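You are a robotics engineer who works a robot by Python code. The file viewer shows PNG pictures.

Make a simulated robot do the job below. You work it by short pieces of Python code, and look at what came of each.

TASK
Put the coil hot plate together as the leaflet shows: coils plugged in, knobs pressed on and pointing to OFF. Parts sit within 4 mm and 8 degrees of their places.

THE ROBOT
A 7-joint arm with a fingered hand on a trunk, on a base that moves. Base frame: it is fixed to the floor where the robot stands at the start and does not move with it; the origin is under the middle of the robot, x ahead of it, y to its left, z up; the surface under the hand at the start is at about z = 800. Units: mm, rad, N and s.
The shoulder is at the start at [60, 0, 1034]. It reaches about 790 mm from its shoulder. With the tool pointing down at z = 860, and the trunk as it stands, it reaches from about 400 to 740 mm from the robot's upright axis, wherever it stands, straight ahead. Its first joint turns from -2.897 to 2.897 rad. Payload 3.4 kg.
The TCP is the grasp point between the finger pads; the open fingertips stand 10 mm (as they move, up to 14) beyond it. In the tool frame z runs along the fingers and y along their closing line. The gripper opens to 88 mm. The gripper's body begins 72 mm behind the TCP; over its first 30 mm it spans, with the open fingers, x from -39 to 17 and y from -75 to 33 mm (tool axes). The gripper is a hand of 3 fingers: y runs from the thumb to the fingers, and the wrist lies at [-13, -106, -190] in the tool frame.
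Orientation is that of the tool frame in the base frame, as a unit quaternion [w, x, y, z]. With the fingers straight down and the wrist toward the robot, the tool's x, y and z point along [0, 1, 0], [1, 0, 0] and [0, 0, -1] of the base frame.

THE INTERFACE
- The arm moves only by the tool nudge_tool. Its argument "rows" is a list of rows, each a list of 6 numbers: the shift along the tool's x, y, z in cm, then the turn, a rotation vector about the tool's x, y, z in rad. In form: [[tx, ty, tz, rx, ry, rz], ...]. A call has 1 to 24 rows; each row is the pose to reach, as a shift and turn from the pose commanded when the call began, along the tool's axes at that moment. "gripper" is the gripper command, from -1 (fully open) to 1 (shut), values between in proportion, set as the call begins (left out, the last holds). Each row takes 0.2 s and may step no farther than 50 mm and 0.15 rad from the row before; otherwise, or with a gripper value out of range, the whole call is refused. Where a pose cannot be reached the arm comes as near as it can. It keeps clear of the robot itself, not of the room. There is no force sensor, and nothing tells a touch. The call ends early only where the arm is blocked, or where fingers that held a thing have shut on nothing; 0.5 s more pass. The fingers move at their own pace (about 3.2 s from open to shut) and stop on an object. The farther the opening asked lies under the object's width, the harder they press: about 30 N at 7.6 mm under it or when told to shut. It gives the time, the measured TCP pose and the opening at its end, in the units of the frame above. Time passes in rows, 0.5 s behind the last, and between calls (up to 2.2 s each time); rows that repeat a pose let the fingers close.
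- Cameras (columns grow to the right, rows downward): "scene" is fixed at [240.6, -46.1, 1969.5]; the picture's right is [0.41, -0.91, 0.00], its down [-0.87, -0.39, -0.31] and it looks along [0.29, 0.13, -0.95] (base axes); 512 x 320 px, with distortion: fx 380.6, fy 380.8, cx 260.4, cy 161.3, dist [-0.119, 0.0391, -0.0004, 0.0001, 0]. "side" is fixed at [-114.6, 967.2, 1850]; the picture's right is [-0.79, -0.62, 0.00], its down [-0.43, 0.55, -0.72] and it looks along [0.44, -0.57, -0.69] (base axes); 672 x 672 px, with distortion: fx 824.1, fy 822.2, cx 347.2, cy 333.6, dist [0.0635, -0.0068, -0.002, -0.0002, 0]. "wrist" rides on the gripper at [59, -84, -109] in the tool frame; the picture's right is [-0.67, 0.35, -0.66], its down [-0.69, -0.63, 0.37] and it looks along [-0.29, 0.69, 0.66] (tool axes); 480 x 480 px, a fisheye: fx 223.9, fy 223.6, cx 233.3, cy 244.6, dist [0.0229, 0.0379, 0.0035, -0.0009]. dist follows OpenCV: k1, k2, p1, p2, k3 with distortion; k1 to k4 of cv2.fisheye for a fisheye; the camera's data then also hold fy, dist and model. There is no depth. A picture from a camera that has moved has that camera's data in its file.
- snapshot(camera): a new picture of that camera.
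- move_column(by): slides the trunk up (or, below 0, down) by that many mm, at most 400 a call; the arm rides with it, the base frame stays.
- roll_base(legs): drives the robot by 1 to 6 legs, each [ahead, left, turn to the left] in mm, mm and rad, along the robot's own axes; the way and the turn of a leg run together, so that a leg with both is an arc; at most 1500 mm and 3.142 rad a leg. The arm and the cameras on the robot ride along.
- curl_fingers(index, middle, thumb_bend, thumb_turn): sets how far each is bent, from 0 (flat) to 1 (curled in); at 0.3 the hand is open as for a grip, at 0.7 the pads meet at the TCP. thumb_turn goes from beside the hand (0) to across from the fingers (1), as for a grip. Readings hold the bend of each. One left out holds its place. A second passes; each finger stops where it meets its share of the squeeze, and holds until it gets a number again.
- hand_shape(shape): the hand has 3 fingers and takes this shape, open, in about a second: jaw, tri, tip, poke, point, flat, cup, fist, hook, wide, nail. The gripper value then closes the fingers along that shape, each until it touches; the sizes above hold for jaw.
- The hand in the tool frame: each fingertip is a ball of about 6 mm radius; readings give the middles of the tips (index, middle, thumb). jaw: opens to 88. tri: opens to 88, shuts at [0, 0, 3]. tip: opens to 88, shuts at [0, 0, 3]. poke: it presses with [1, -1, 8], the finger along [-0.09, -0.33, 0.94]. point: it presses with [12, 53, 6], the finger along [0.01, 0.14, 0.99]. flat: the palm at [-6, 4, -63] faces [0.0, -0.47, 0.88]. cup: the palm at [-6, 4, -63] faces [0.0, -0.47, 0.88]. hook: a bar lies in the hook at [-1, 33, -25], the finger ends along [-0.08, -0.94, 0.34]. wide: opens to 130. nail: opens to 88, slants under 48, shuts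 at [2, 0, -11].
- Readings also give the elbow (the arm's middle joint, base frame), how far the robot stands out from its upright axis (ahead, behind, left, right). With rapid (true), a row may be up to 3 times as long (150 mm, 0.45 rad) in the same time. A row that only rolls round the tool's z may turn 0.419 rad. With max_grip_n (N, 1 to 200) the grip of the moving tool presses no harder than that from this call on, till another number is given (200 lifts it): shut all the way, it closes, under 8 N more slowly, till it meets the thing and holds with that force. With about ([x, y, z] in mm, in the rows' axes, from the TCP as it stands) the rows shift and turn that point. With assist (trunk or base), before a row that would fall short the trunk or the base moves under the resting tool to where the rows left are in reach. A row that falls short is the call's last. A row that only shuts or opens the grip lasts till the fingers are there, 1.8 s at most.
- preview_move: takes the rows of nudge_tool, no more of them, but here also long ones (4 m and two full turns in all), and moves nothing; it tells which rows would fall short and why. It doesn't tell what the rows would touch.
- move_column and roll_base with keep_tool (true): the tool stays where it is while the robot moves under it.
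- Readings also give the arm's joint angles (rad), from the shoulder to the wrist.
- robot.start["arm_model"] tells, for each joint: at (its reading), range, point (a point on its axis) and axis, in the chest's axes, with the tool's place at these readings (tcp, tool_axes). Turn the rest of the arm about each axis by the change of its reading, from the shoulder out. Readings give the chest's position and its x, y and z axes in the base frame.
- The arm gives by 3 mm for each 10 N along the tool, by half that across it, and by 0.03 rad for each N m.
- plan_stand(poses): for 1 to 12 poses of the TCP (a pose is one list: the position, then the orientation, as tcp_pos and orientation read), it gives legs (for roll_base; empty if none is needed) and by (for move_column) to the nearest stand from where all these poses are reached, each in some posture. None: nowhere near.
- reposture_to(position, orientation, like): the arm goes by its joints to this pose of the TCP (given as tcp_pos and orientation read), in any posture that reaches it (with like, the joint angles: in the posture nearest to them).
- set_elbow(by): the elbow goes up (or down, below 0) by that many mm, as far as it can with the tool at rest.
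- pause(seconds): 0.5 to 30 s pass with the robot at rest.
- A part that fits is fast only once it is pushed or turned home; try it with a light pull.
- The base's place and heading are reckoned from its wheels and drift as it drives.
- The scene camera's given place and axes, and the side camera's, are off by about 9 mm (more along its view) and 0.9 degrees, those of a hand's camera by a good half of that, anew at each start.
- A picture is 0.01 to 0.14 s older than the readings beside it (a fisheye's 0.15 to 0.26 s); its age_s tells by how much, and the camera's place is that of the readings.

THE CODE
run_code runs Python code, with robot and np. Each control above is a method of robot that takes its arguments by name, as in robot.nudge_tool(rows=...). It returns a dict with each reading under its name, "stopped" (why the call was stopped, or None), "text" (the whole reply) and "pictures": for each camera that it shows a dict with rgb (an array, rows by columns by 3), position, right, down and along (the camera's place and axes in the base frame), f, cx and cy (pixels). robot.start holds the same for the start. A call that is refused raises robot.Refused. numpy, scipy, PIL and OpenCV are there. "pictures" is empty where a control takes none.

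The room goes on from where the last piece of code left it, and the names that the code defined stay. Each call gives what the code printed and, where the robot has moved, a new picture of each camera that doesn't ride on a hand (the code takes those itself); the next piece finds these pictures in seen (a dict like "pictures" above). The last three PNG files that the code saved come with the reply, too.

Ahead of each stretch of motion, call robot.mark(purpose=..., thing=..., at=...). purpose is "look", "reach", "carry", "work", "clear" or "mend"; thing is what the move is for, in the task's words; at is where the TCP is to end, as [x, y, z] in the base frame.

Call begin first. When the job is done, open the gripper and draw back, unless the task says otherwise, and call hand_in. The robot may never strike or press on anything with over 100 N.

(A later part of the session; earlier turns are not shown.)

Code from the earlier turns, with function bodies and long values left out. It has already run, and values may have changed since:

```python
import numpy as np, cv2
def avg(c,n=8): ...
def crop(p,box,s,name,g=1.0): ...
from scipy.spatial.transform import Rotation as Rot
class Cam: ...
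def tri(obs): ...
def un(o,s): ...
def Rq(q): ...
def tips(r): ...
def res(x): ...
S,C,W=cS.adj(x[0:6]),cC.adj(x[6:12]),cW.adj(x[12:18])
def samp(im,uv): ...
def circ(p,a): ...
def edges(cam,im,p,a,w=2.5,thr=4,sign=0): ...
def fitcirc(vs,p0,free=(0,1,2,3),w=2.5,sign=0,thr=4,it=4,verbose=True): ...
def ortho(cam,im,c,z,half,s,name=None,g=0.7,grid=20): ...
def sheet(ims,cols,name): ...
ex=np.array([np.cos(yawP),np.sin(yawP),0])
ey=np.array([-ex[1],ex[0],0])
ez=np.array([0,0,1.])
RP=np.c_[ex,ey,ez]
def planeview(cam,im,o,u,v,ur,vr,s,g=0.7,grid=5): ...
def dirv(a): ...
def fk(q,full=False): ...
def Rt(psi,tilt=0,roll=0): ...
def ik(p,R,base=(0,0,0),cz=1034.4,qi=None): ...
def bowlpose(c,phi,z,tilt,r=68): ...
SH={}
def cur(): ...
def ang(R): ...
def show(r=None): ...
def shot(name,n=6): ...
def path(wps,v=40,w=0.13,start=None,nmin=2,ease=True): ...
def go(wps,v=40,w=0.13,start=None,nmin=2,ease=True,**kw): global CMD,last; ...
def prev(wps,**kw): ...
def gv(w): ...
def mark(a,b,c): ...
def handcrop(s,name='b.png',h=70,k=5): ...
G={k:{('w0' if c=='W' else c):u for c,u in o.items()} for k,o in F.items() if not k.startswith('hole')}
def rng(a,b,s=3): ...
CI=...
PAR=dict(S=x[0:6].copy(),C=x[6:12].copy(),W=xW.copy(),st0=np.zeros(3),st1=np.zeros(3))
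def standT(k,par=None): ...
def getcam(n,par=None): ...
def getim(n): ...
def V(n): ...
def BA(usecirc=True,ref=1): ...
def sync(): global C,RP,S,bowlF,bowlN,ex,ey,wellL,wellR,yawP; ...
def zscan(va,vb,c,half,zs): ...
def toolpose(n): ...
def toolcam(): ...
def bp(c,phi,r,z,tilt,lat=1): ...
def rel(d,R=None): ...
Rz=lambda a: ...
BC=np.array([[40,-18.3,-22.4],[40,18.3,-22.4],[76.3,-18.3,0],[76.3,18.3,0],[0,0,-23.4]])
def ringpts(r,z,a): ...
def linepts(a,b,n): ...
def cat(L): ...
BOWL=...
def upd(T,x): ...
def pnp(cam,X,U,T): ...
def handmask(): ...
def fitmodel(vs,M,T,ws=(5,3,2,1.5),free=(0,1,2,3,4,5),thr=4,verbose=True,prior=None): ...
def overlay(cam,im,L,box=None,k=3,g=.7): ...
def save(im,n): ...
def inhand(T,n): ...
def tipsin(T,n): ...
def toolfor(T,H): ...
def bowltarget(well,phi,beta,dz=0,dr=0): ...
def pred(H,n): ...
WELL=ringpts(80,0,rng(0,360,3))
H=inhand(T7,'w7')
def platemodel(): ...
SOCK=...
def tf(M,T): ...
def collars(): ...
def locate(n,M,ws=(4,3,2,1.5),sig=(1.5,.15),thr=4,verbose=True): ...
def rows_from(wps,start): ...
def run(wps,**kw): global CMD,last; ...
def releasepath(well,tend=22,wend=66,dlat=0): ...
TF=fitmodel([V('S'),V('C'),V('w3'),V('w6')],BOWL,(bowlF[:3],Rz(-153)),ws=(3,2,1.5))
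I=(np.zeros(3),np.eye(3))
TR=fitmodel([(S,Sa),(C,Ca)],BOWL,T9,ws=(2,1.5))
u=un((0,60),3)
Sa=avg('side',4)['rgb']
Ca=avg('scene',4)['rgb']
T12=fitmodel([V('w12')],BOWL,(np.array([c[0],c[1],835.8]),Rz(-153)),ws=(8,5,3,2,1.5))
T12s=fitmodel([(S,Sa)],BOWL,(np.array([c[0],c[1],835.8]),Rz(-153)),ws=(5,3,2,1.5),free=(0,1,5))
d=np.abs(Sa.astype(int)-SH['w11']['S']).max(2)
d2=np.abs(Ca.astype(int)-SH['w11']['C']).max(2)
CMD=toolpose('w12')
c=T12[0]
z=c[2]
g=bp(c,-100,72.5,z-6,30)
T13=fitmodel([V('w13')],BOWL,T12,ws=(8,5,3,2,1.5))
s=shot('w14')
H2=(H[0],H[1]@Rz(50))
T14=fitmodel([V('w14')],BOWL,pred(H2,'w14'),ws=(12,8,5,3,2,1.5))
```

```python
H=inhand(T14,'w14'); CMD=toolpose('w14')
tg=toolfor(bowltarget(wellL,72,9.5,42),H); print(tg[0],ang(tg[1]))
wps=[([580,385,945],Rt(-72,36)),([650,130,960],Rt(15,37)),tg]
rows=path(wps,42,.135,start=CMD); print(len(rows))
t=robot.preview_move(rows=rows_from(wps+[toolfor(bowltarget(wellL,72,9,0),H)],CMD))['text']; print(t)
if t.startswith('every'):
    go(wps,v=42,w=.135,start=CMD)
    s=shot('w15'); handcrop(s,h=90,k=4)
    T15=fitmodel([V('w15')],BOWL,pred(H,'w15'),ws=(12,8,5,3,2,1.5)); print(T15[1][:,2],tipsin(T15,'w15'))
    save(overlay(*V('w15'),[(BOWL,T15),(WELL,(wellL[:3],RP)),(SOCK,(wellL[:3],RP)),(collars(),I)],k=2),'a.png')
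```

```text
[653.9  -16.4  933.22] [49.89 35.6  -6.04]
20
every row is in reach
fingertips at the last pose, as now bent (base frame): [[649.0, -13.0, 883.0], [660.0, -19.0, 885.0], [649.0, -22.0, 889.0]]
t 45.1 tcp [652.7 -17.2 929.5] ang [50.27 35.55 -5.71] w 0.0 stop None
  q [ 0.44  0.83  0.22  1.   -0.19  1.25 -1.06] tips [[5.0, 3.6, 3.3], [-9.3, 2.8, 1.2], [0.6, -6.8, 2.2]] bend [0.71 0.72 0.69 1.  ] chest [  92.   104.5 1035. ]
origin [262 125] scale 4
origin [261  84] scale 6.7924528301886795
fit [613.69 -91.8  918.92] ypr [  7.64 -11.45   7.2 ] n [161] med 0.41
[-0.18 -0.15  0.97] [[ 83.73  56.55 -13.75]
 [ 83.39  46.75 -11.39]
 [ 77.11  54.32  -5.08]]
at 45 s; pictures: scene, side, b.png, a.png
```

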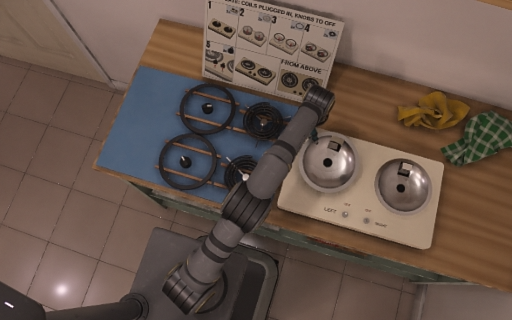

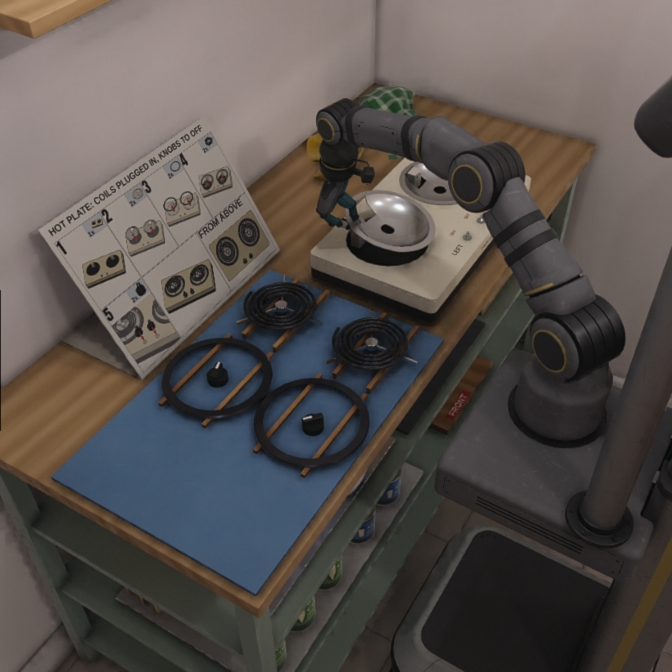

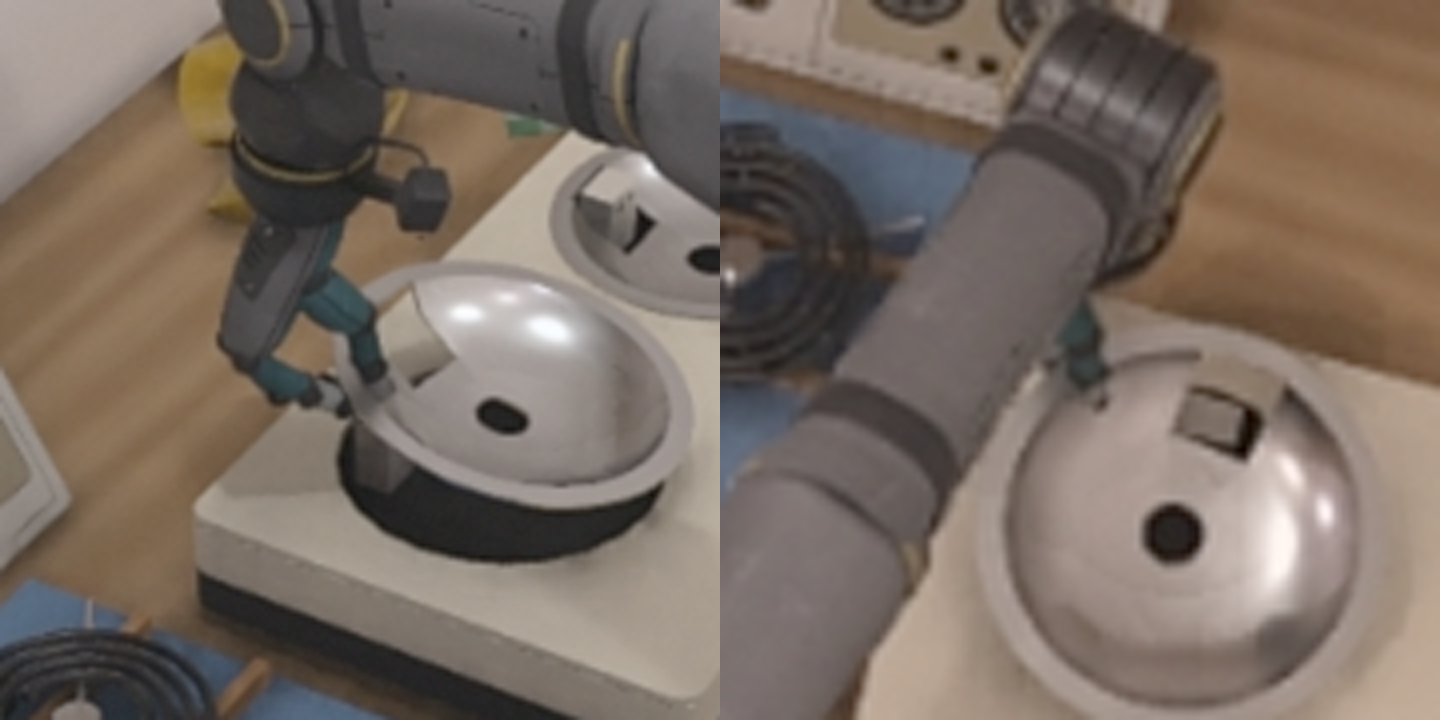

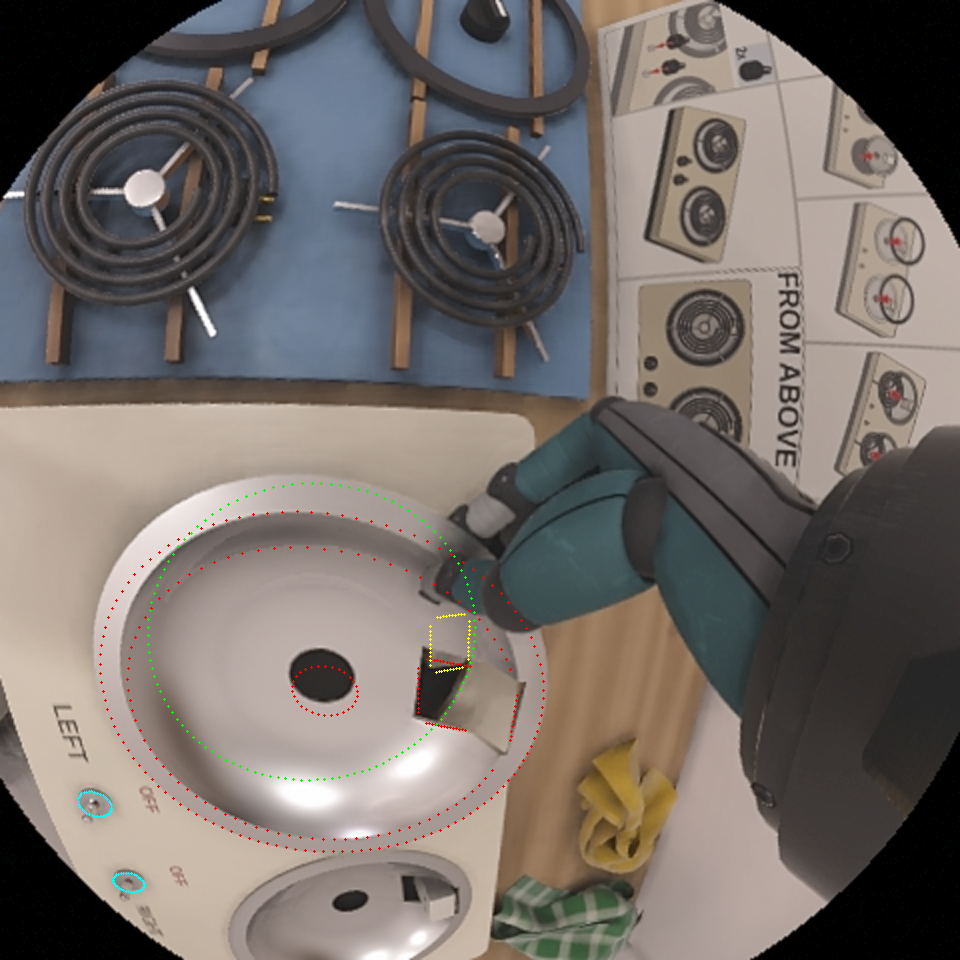

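```python
u=un((0,0),2)
T=pnp(getcam('w15'),BC,np.array([u(414,716),u(424,647),u(503,755),u(526,682),u(322,674)]),T15)
T15=fitmodel([V('w15')],BOWL,T,ws=(5,3,2,1.5)); H=inhand(T15,'w15')
for k in ['hubN','hubF']:
    CI[k]=dict(p=[*PAR['p_'+k],11],v={n:rng(0,360,15) for n in (['w2','w10','w11','w15'] if k=='hubN' else ['w10','w11','w15'])})
    for n in CI[k]['v']:
        print(k,n,end=' ');c=fitcirc([V(n)],[*PAR['p_'+k],11],free=(0,1,3),w=3); G[k][n]=getcam(n).proj(c[:3])[0]
    CI.pop(k)
for k in ['shaftL','shaftR']:
    for n in ['w7','w8','w9','w10','w11','w15']:
        print(k,n,end=' ');c=fitcirc([V(n)],[*PAR['p_'+k],9],free=(0,1,3),w=2.5); G[k][n]=getcam(n).proj(c[:3])[0]
crop(SH['w15']['p'],(0,20,310,210),5,'a.png',0.6)
crop(SH['w10']['p'],(0,20,290,320),4,'b.png',0.6)
crop(SH['w11']['p'],(0,20,320,370),4,'c.png',0.6)
```

```text
fit [611.1  -81.53 921.61] ypr [  2.03 -11.91   4.72] n [241] med 0.19
hubN w2 [493.53 132.02 834.    10.51] n [120] med 0.1
hubN w10 [493.51 133.01 834.    10.51] n [120] med 0.1
hubN w11 [492.6  134.78 834.    10.59] n [120] med 0.1
hubN w15 [493.65 132.14 834.    10.48] n [120] med 0.1
hubF w10 [683.99 156.45 834.11  10.78] n [120] med 0.2
hubF w11 [682.98 159.5  834.11  10.8 ] n [120] med 0.19
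hubF w15 [682.81 156.28 834.11  10.57] n [120] med 0.1
shaftL w7 [ 499.16 -182.49  872.16    8.98] n [120] med 0.1
shaftL w8 [ 499.42 -182.47  872.16    8.66] n [117] med 0.11
shaftL w9 [ 498.58 -181.98  872.16    8.93] n [106] med 0.1
shaftL w10 [ 498.41 -183.56  872.16   11.73] n [107] med 0.68
shaftL w11 [ 498.38 -181.23  872.16    9.69] n [118] med 0.2
shaftL w15 [ 499.62 -180.72  872.16    9.8 ] n [115] med 0.19
shaftR w7 [ 506.99 -246.33  872.25    8.9 ] n [118] med 0.1
shaftR w8 [ 507.24 -246.35  872.25    8.95] n [112] med 0.1
shaftR w9 [ 508.04 -246.68  872.25    9.49] n [112] med 0.18
shaftR w10 [ 505.51 -245.9   872.25    9.87] n [111] med 0.19
shaftR w11 [ 506.73 -244.93  872.25    9.66] n [118] med 0.29
shaftR w15 [ 507.71 -243.47  872.25    9.75] n [115] med 0.22
at 45 s; pictures: a.png, b.png, c.png
```

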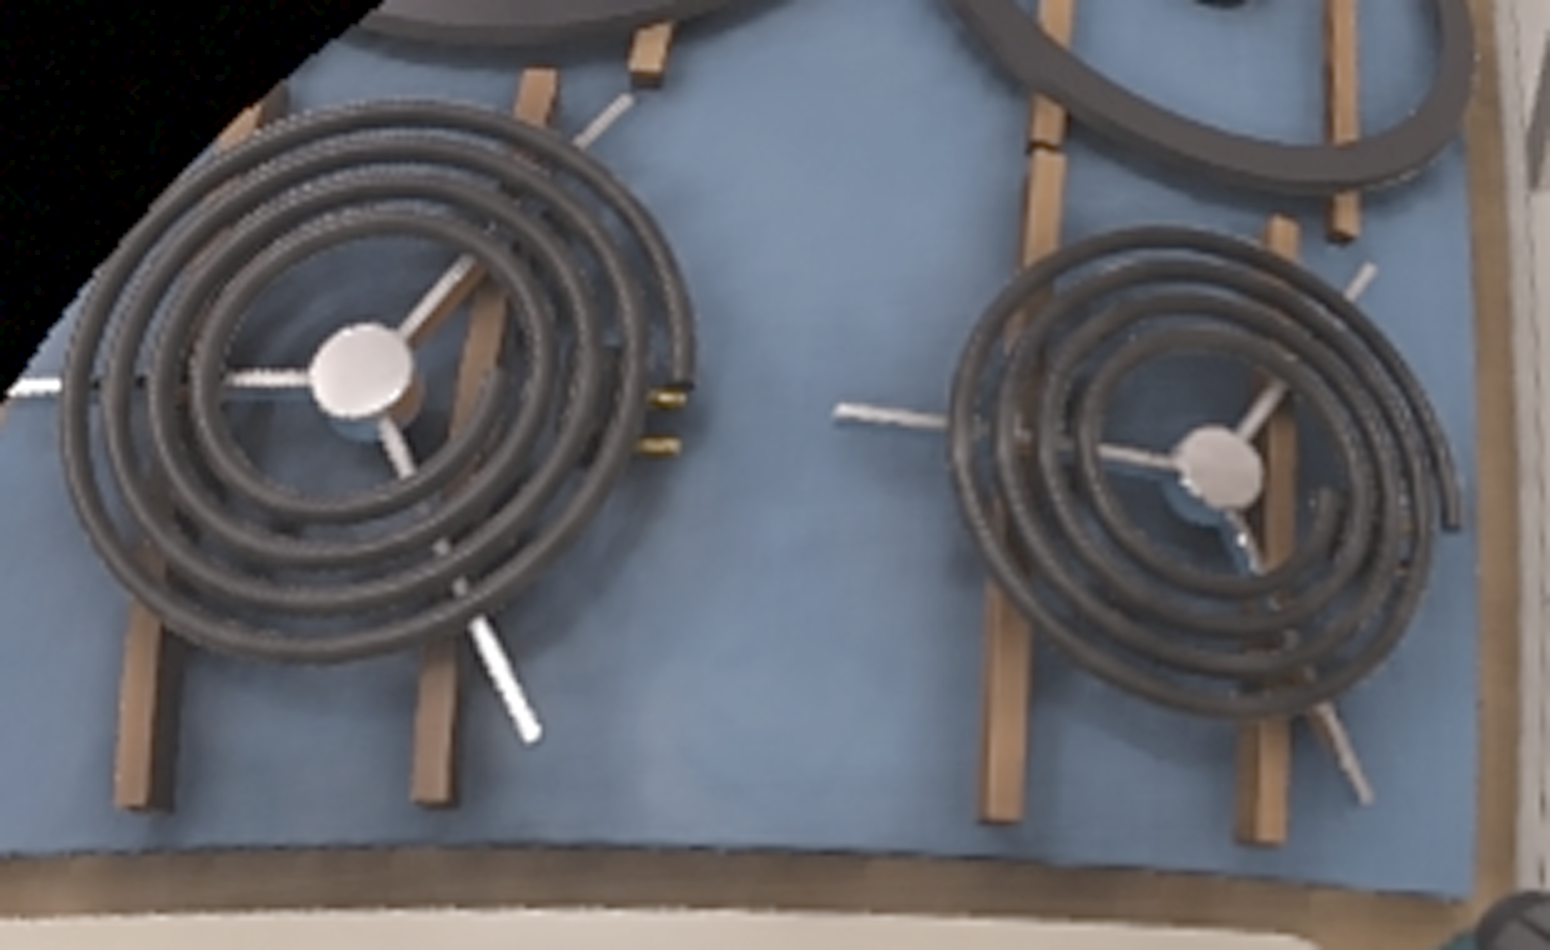

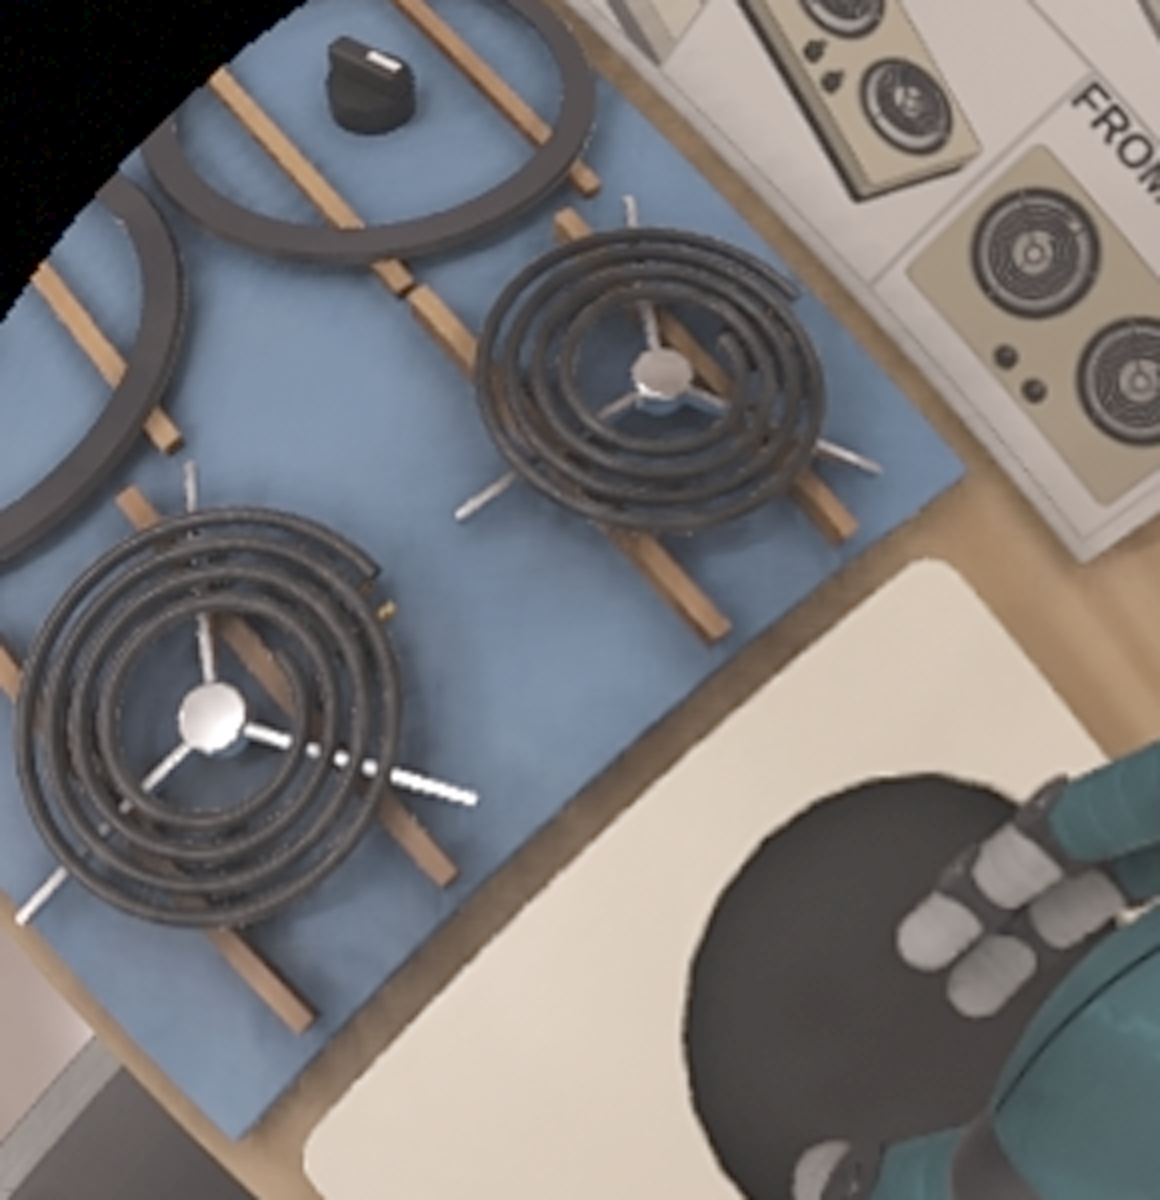

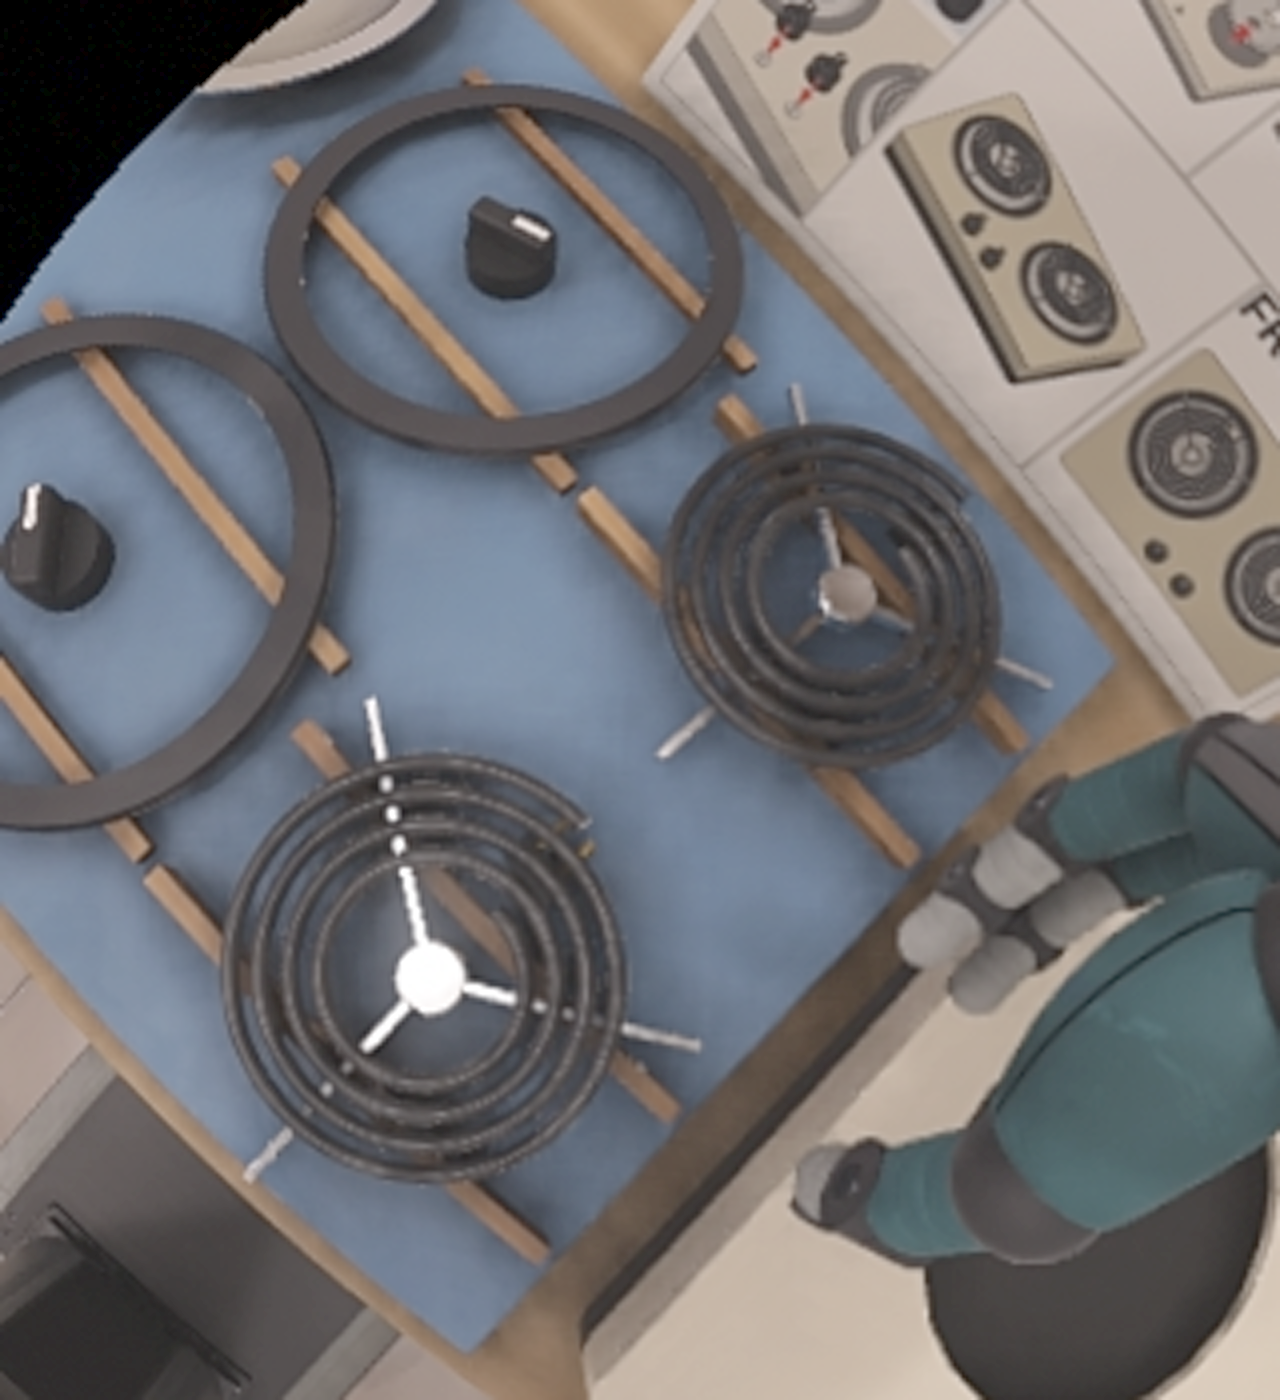

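```python
ua=un((0,20),5);ub=un((0,20),4)
for n,uu,D in [('w15',ua,dict(armN1=(533,741),armN2=(631,96),armF0=(835,410),armF1=(1369,803),armF2=(1372,265),matFR=(1471,896))),
 ('w10',ub,dict(armN0=(19,921),armN1=(478,800),armN2=(190,461),armF0=(457,517),armF1=(882,469),armF2=(629,196),matFR=(967,468),matNR=(237,1138),markF=(385,61),leafBR=(1086,561))),
 ('w11',ub,dict(armN0=(246,1177),armN1=(701,1046),armN2=(370,698),armF0=(658,756),armF1=(1052,686),armF2=(794,384),matFR=(1115,660),matNR=(470,1352),markF=(532,228),markN=(33,507),leafBL=(641,79)))]:
    for k,v in D.items(): G[k][n]=uu(*v)
u12=un((0,60),3)
for k,v in dict(markF=(564,170),markN=(1031,409),hubN=(1038,40),matFL=(153,1013),matNL=(993,987),leafBL=(162,337)).items(): G[k]['w12']=u12(*v)
for k in ['shaftL','shaftR']:
    for n in ['w10','w11']: G[k].pop(n)
CI['wellL']['v'].update(w10=rng(50,170),w11=rng(170,290),w8=rng(150,265),w9=rng(150,265))
SH['S2']=None; SH.pop('S2')
S1im=SH['w11']['S']; C1im=SH['w11']['C']
_getim=getim
CI['holeR']=dict(p=[*(TR[0]-[0,0,23.4]),14],v={n:rng(0,360,15) for n in ['w9','w10','w11','w15']})
CI['rimR']=dict(p=[*TR[0],88.2],v={'w9':rng(110,400),'w10':rng(40,320),'w11':rng(40,320),'w15':rng(0,200)})
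BA(); keys,SD=BA(); sync()
for k in keys:
    if not k.startswith('p_c'): print(k,PAR[k],SD[k])
T15=fitmodel([V('w15')],BOWL,pred(H,'w15'),ws=(3,2,1.5)); H=inhand(T15,'w15'); print(tipsin(T15,'w15'))
tg=toolfor(bowltarget(wellL,55,9,0.5),H); print(toolpose('w15')[0],tg[0],ang(tg[1]))
```

```text
cost 536.3267651860843 2925
cost 519.6261733889743 2921
yawP 7.242883401344585
S [-1.55  0.67 -3.66  0.   -0.2  -0.01] [1.6  1.85 1.8  0.07 0.06 0.06]
C [-0.28  2.07  4.75 -0.9  -0.66  0.19] [2.25 2.52 1.38 0.12 0.1  0.06]
W [ 2.9   1.89 -4.72 -0.14 -0.04  0.12] [0.5  0.44 1.01 0.06 0.05 0.06]
st0 [ 1.24 -1.08  0.01] [1.06 0.98 0.12]
st2 [ 0.87 -0.39 -0.  ] [0.72 0.72 0.08]
n_w0 [-0.13 -1.56  0.28  0.04 -0.03  0.02] [0.49 0.83 0.55 0.09 0.08 0.08]
n_w1 [-0.53  0.22 -0.26 -0.05 -0.04  0.02] [0.58 0.52 0.5  0.07 0.08 0.06]
n_w10 [ 0.81  0.12  0.8   0.15 -0.12 -0.23] [0.59 0.51 0.4  0.08 0.08 0.06]
n_w11 [ 0.21  1.25  0.89 -0.01  0.05  0.04] [0.48 0.67 0.42 0.07 0.07 0.06]
n_w12 [-0.35  0.25 -0.26  0.14 -0.05 -0.05] [0.58 0.56 0.46 0.11 0.09 0.08]
n_w15 [ 0.12 -0.48 -1.19 -0.07 -0.04 -0.01] [0.5  0.58 0.41 0.07 0.08 0.07]
n_w2 [-0.63 -0.68  0.39  0.11  0.28 -0.03] [0.49 0.52 0.37 0.07 0.08 0.06]
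n_w3 [-0.26 -0.34 -0.77  0.03  0.    0.06] [0.46 0.44 0.48 0.08 0.08 0.07]
n_w4 [ 0.64  0.1  -0.96  0.02  0.07 -0.  ] [0.48 0.42 0.48 0.09 0.09 0.1 ]
n_w6 [ 0.31  0.14  0.04 -0.04 -0.01 -0.07] [0.53 0.49 0.51 0.09 0.09 0.1 ]
n_w7 [-0.07  0.31  0.99 -0.15 -0.    0.02] [0.47 0.47 0.58 0.1  0.08 0.07]
n_w8 [ 1.65  0.37 -0.64 -0.03  0.08  0.02] [0.6  0.46 0.52 0.09 0.11 0.09]
n_w9 [-1.09 -0.05  0.38 -0.14 -0.05  0.23] [0.56 0.47 0.43 0.1  0.09 0.1 ]
p_shaftL [ 499.57 -182.11  872.62] [0.52 0.51 1.17]
p_shaftR [ 507.55 -245.73  872.32] [0.55 0.54 1.17]
p_offL [ 530.09 -178.16  870.77] [0.56 0.56 1.15]
p_offR [ 538.1  -241.92  871.11] [0.58 0.6  1.24]
p_sockL [680.68 -72.87 876.57] [0.94 0.7  1.39]
p_sockR [ 708.51 -302.92  876.64] [1.21 1.11 1.46]
p_hubN [493.63 132.57 833.57] [0.46 0.45 1.22]
p_hubF [684.19 156.95 833.67] [0.67 0.58 1.28]
p_markN [468.   337.5  836.58] [0.58 0.59 1.25]
p_markF [663.63 342.86 836.67] [0.69 0.63 1.26]
p_matFR [791.24  73.46 807.77] [0.97 0.64 1.38]
p_matNR [412.1   24.47 807.73] [0.51 0.48 1.38]
p_matNL [337.24 602.6  807.23] [1.04 1.   1.39]
p_matFL [716.45 651.1  807.47] [1.04 0.99 1.37]
p_armN0 [404.06 120.8  829.29] [0.49 0.46 1.25]
p_armN1 [548.42  60.41 829.23] [0.5  0.46 1.27]
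p_armN2 [528.72 215.65 829.63] [0.54 0.53 1.25]
p_armF0 [594.62 145.19 829.68] [0.55 0.51 1.26]
p_armF1 [739.37  85.13 829.5 ] [0.79 0.57 1.28]
p_armF2 [719.11 239.42 829.65] [0.77 0.65 1.27]
p_leafBR [819.95  10.92 806.55] [1.29 0.73 1.71]
p_leafBL [765.78 427.52 805.63] [0.95 0.79 1.56]
p_leafTR [ 967.28   30.78 1066.06] [1.37 0.94 1.43]
c_wellL [617.5  -81.68 870.66  80.02] [0.48 0.46 1.12 0.12]
c_wellR [ 646.93 -313.21  870.62   79.8 ] [0.67 0.67 1.15 0.2 ]
c_bowlN [446.78 523.19 835.83  88.08] [0.57 0.6  1.24 0.15]
c_bowlF [632.94 547.94 835.99  88.05] [0.72 0.68 1.25 0.15]
c_holeN [446.71 522.97 812.41  13.97] [0.59 0.6  1.29 0.08]
c_holeF [632.54 547.81 812.51  13.87] [0.78 0.71 1.3  0.12]
c_holeR [ 648.05 -314.87  848.96   13.9 ] [0.6  0.7  1.17 0.1 ]
c_rimR [ 648.45 -314.77  871.58   88.59] [0.59 0.69 1.13 0.19]
fit [612.03 -81.82 922.75] ypr [  2.05 -11.78   4.68] n [239] med 0.19
[[ 75.89  58.01 -11.99]
 [ 76.58  47.2  -10.36]
 [ 69.19  54.81  -3.78]]
[653.5  -18.79 929.58] [653.12 -16.19 890.99] [59.63 37.78  1.23]
at 45 s; pictures: none, as the robot has not moved
```

```python
CMD=toolpose('w15')
Tt=bowltarget(wellL,55,8.3,1.5); Tt=(Tt[0]+0.5*ex,Tt[1]); tg=toolfor(Tt,H)
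mark('carry','drip bowl',tg[0])
go([(tg[0]+[0,0,22],tg[1]),tg],v=8,w=.06,start=CMD)
s=shot('w16'); handcrop(s,h=70,k=5)
def hubs(ks=('hubN','hubF')): return cat([tf(ringpts(10.5,0,rng(0,360,15)),(PAR['p_'+k],np.eye(3))) for k in ks])
M=cat([collars(),hubs(),tf(ringpts(88.4,0,rng(30,170,4)),(PAR['c_rimR'][:3],RP))])
locate('w16',M)
T16=fitmodel([V('w16')],BOWL,pred(H,'w16'),ws=(8,5,3,2,1.5)); print((T16[0]-Tt[0])@RP,T16[1][:,2],Tt[1][:,2],tipsin(T16,'w16'))
T=fitmodel([(S,s['S']),(C,s['C'])],BOWL,T16,ws=(2,1.5)); print((T[0]-Tt[0])@RP, Rot.from_matrix(Tt[1]).as_euler('ZYX',degrees=True))
save(overlay(*V('w16'),[(BOWL,T16),(SOCK,(wellL[:3],RP)),(M,I)],(0,30,360,470),k=3),'a.png')
```

```text
t 46.7 tcp [653.5 -12.  890.9] ang [59.51 38.19  1.25] w 0.0 stop None
  q [ 0.41  0.98  0.22  0.86 -0.2   1.34 -1.14] tips [[4.4, 1.7, 2.9], [-9.3, 2.8, 1.2], [0.6, -8.2, 2.2]] bend [0.71 0.72 0.69 1.  ] chest [  92.1  104.4 1035. ]
origin [280 163] scale 5
origin [268  98] scale 8.13953488372093
loc w16 [ 0.42  0.15 -3.99 -0.08 -0.08  0.  ] n 104 med 0.17 tcp [653.06 -12.34 893.73] [59.56 38.28  1.16]
fit [616.94 -78.98 891.96] ypr [ 6.93 -5.62  4.28] n [242] med 0.18
[-0.1   3.43  5.6 ] [-0.09 -0.09  0.99] [-0.08 -0.12  0.99] [[ 75.01  57.98 -10.19]
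 [ 76.68  47.58 -10.41]
 [ 68.17  55.13  -2.87]]
fit [617.55 -79.05 887.75] ypr [ 7.01 -5.28  5.74] n [259, 243] med 0.16
[0.49 3.28 1.39] [ 6.94 -5.57  6.16]
at 47 s; pictures: scene, side, b.png, a.png
```

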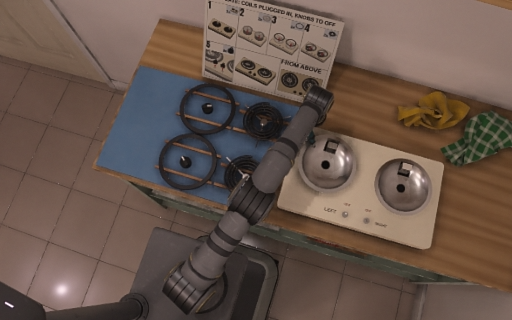

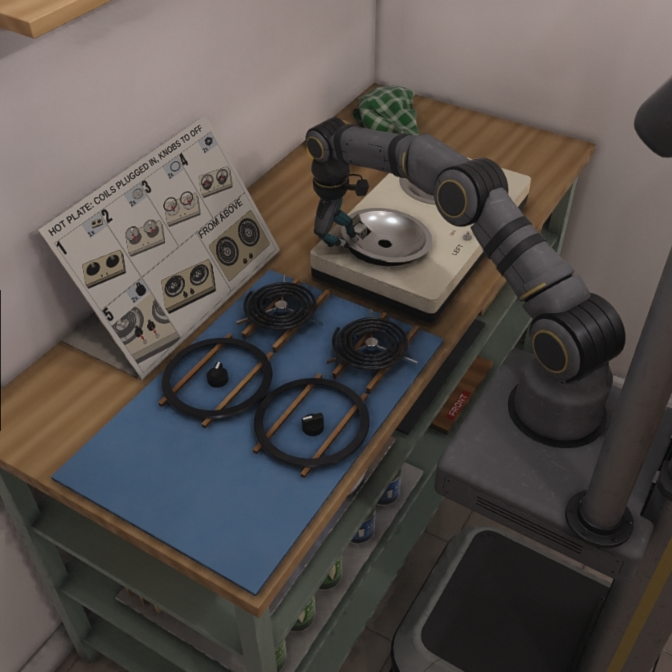

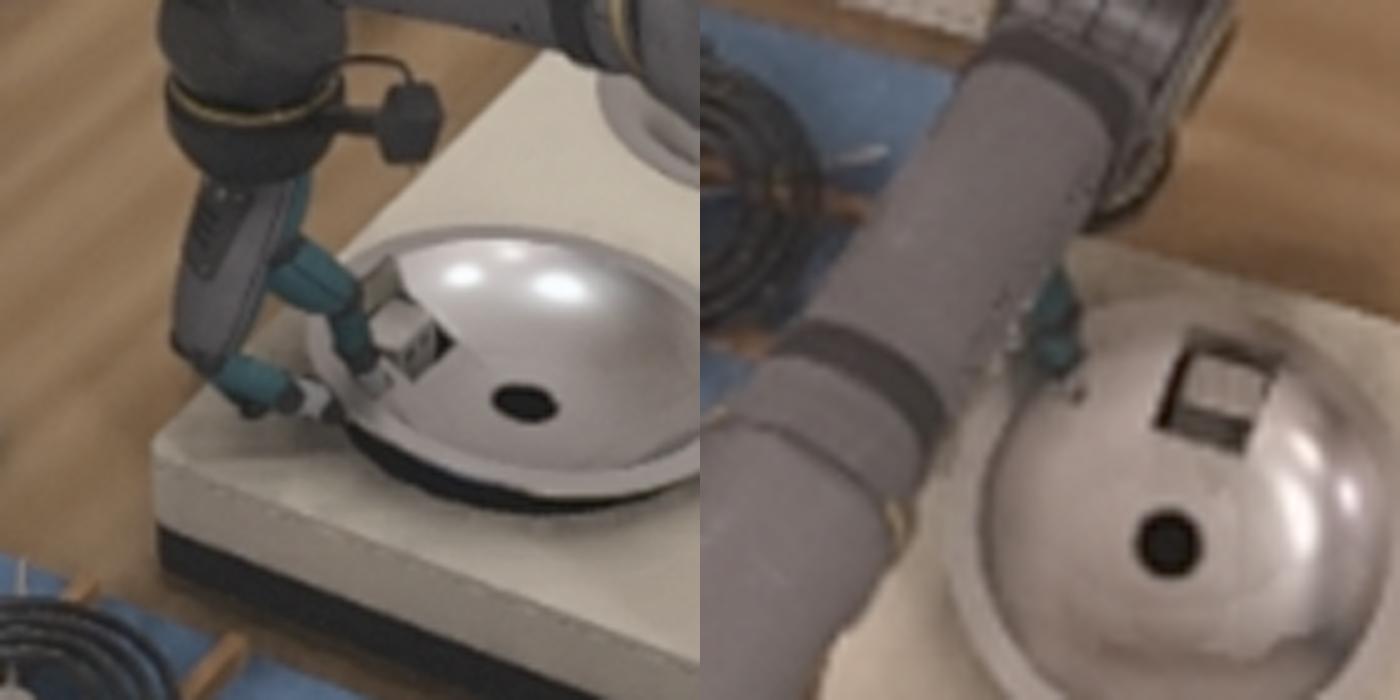

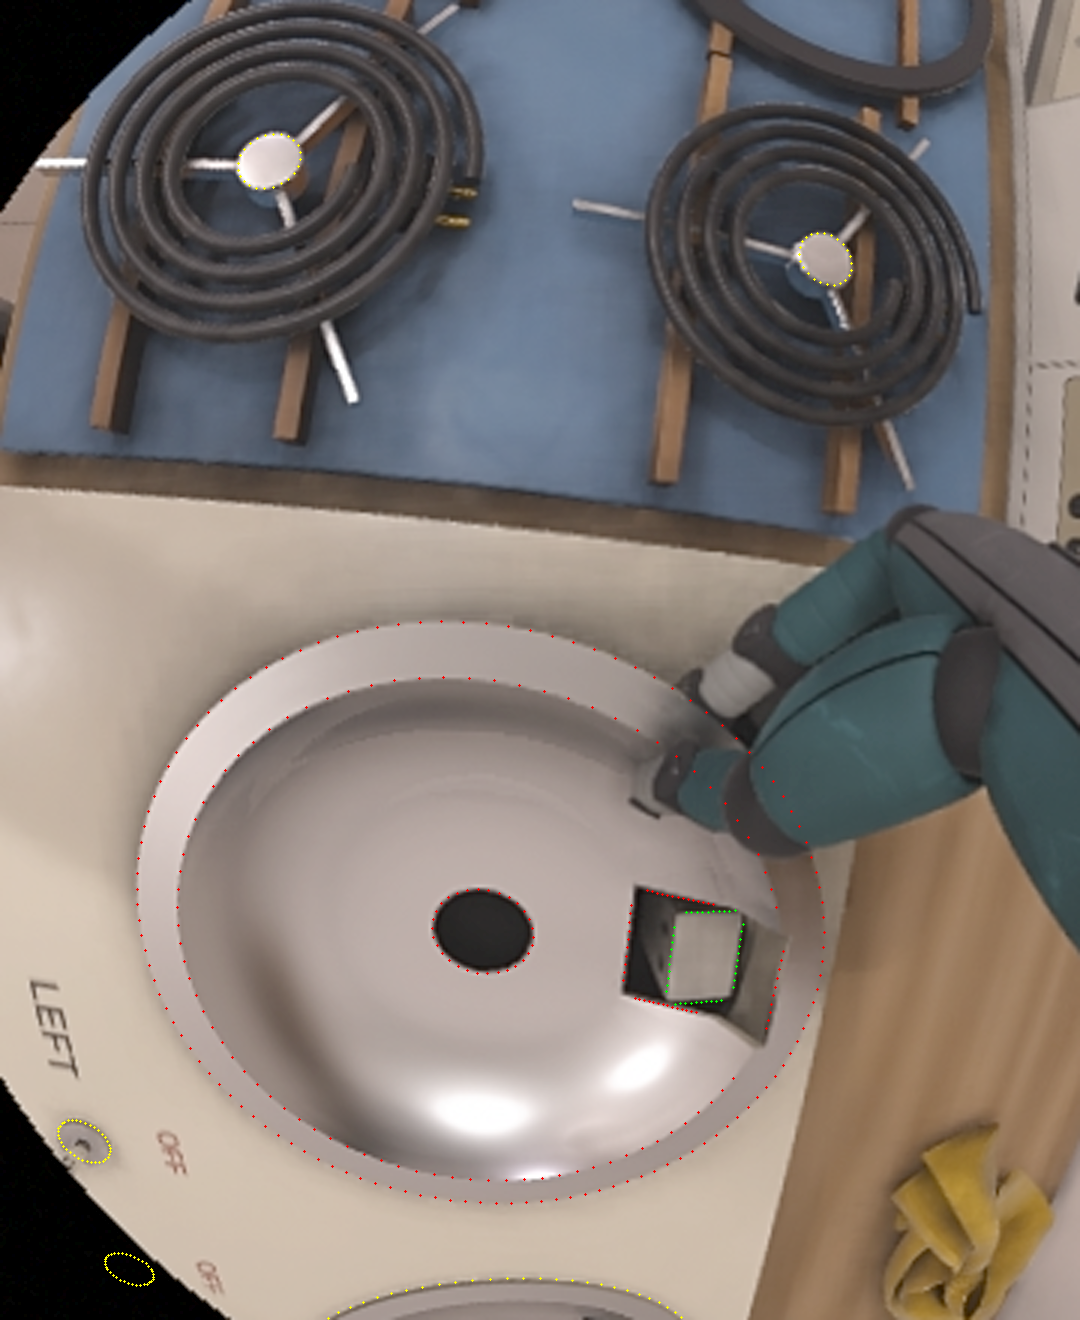

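```python
CMD=(np.array([653.3,-12.3,891.5]),toolpose('w16')[1])
go([rel(-2.4*ey-0.3*ex-0.5*ez),rel(-3.0*ey-0.4*ex-2.5*ez)],v=2,start=CMD,ease=False)
s=shot('w17')
M=cat([collars(),hubs(),tf(ringpts(88.4,0,rng(30,170,4)),(PAR['c_rimR'][:3],RP)),tf(SOCK,(wellL[:3],RP))])
locate('w17',M)
T17=fitmodel([V('w17')],BOWL,pred(inhand(T16,'w16'),'w17'),ws=(8,5,3,2,1.5)); print((T17[0]-Tt[0])@RP,T17[1][:,2],tipsin(T17,'w17'))
T=fitmodel([(S,s['S']),(C,s['C'])],BOWL,T17,ws=(2,1.5)); print((T[0]-Tt[0])@RP)
save(overlay(*V('w17'),[(BOWL,T17),(M,I)],(30,220,300,450),k=4),'a.png')
```

```text
t 47.6 tcp [654.8 -15.4 886.2] ang [59.51 38.19  1.25] w 0.0 stop None
  q [ 0.41  0.99  0.22  0.84 -0.2   1.34 -1.15] tips [[4.4, 1.7, 2.9], [-9.3, 2.8, 1.2], [-0.3, -6.9, 1.7]] bend [0.71 0.72 0.69 1.  ] chest [  92.1  104.5 1035. ]
loc w17 [-0.75 -1.29 -2.11 -0.11 -0.05 -0.  ] n 134 med 0.24 tcp [654.09 -15.02 889.46] [59.58 38.22  1.17]
fit [618.7  -81.99 886.43] ypr [ 7.54 -5.    6.14] n [243] med 0.19
[1.27 0.23 0.07] [-0.07 -0.12  0.99] [[ 74.93  57.8  -10.57]
 [ 76.52  47.38 -10.41]
 [ 69.42  54.35  -3.62]]
fit [619.07 -82.41 884.94] ypr [ 7.35 -5.06  6.23] n [260, 255] med 0.12
[ 1.58 -0.24 -1.42]
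at 48 s; pictures: scene, side, a.png
```

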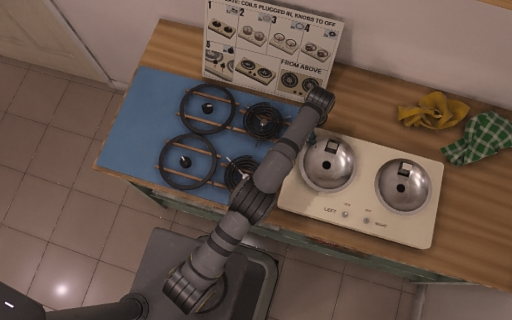

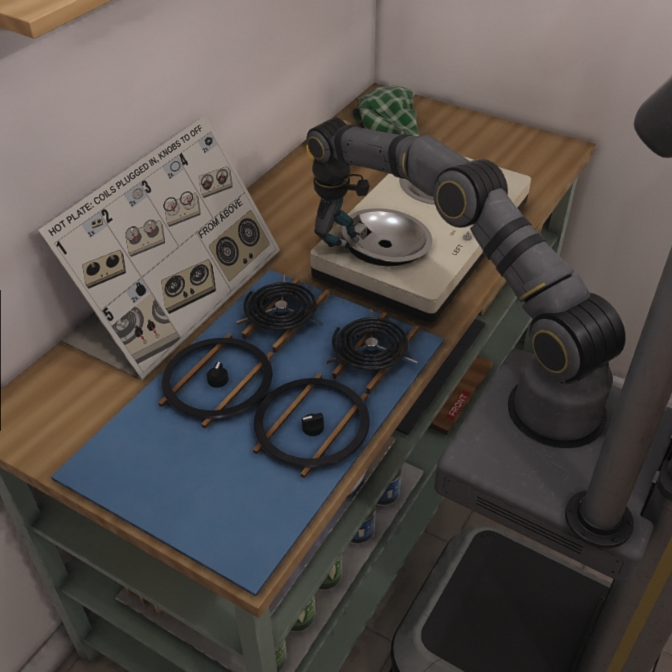

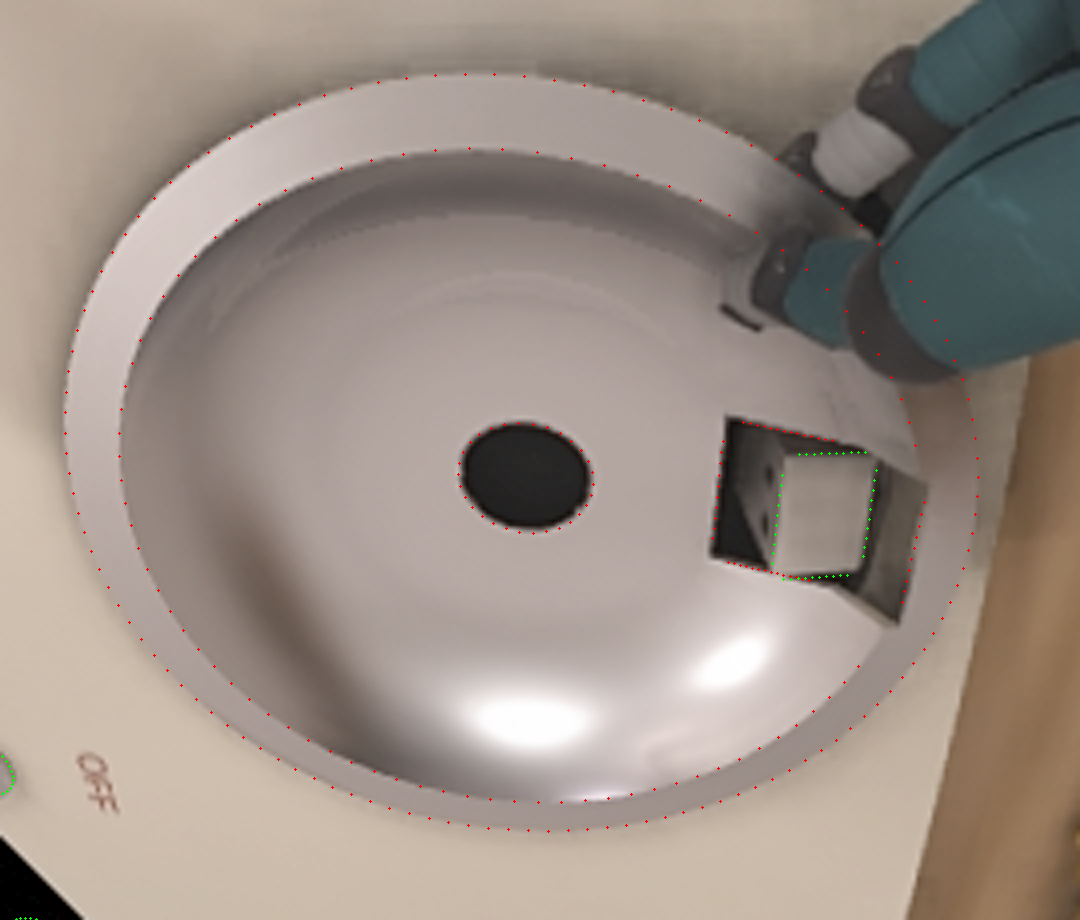

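```python
CMD=(np.array([654.1,-15.2,887.8]),CMD[1])
wps=releasepath(wellL,tend=22,wend=66)
t=robot.preview_move(rows=rows_from(wps,CMD))['text']; print(t)
if t.startswith('every'):
    mark('clear','drip bowl',wps[-1][0])
    run(wps,gripper=gv(66))
    s=shot('w18'); handcrop(s,h=60,k=6)
    locate('w18',M)
    T18=fitmodel([V('w18')],BOWL,(wellL[:3]+[0,0,2],RP),ws=(8,5,3,2,1.5)); print((T18[0]-wellL[:3])@RP,tipsin(T18,'w18'))
    TL=fitmodel([(S,s['S']),(C,s['C'])],BOWL,T18,ws=(2,1.5)); print((TL[0]-wellL[:3])@RP)
    save(overlay(*V('w18'),[(BOWL,T18),(M,I)],(0,30,380,480),k=3),'a.png')
```

```text
every row is in reach
fingertips at the last pose, as now bent (base frame): [[643.0, -24.0, 892.0], [655.0, -30.0, 893.0], [643.0, -33.0, 896.0]]
t 50.9 tcp [646.  -26.4 895.2] ang [59.56 22.05  0.22] w 66.3 stop None
  q [ 0.67  0.87  0.39  1.07 -0.05  1.18 -1.31] tips [[4.8, 38.6, 4.4], [-9.7, 39.1, 3.1], [0.2, -40.4, 2.1]] bend [0.4  0.4  0.41 0.99] chest [  91.9  104.4 1034.8]
origin [298 169] scale 6
origin [277 106] scale 9.473684210526315
loc w18 [-0.3   1.76 -1.16 -0.1  -0.02 -0.04] n 67 med 0.21 tcp [645.62 -28.27 896.41] [59.58 22.08  0.17]
fit [618.16 -83.26 872.54] ypr [ 9.    0.08 -0.46] n [227] med 0.19
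[ 0.45 -1.66  1.88] [[95.82 55.94  6.  ]
 [96.49 47.28  6.93]
 [23.22 61.06 37.29]]
fit [617.78 -82.9  871.95] ypr [ 9.27 -0.3  -0.5 ] n [268, 196] med 0.19
[ 0.12 -1.25  1.3 ]
at 51 s; pictures: scene, side, b.png, a.png
```

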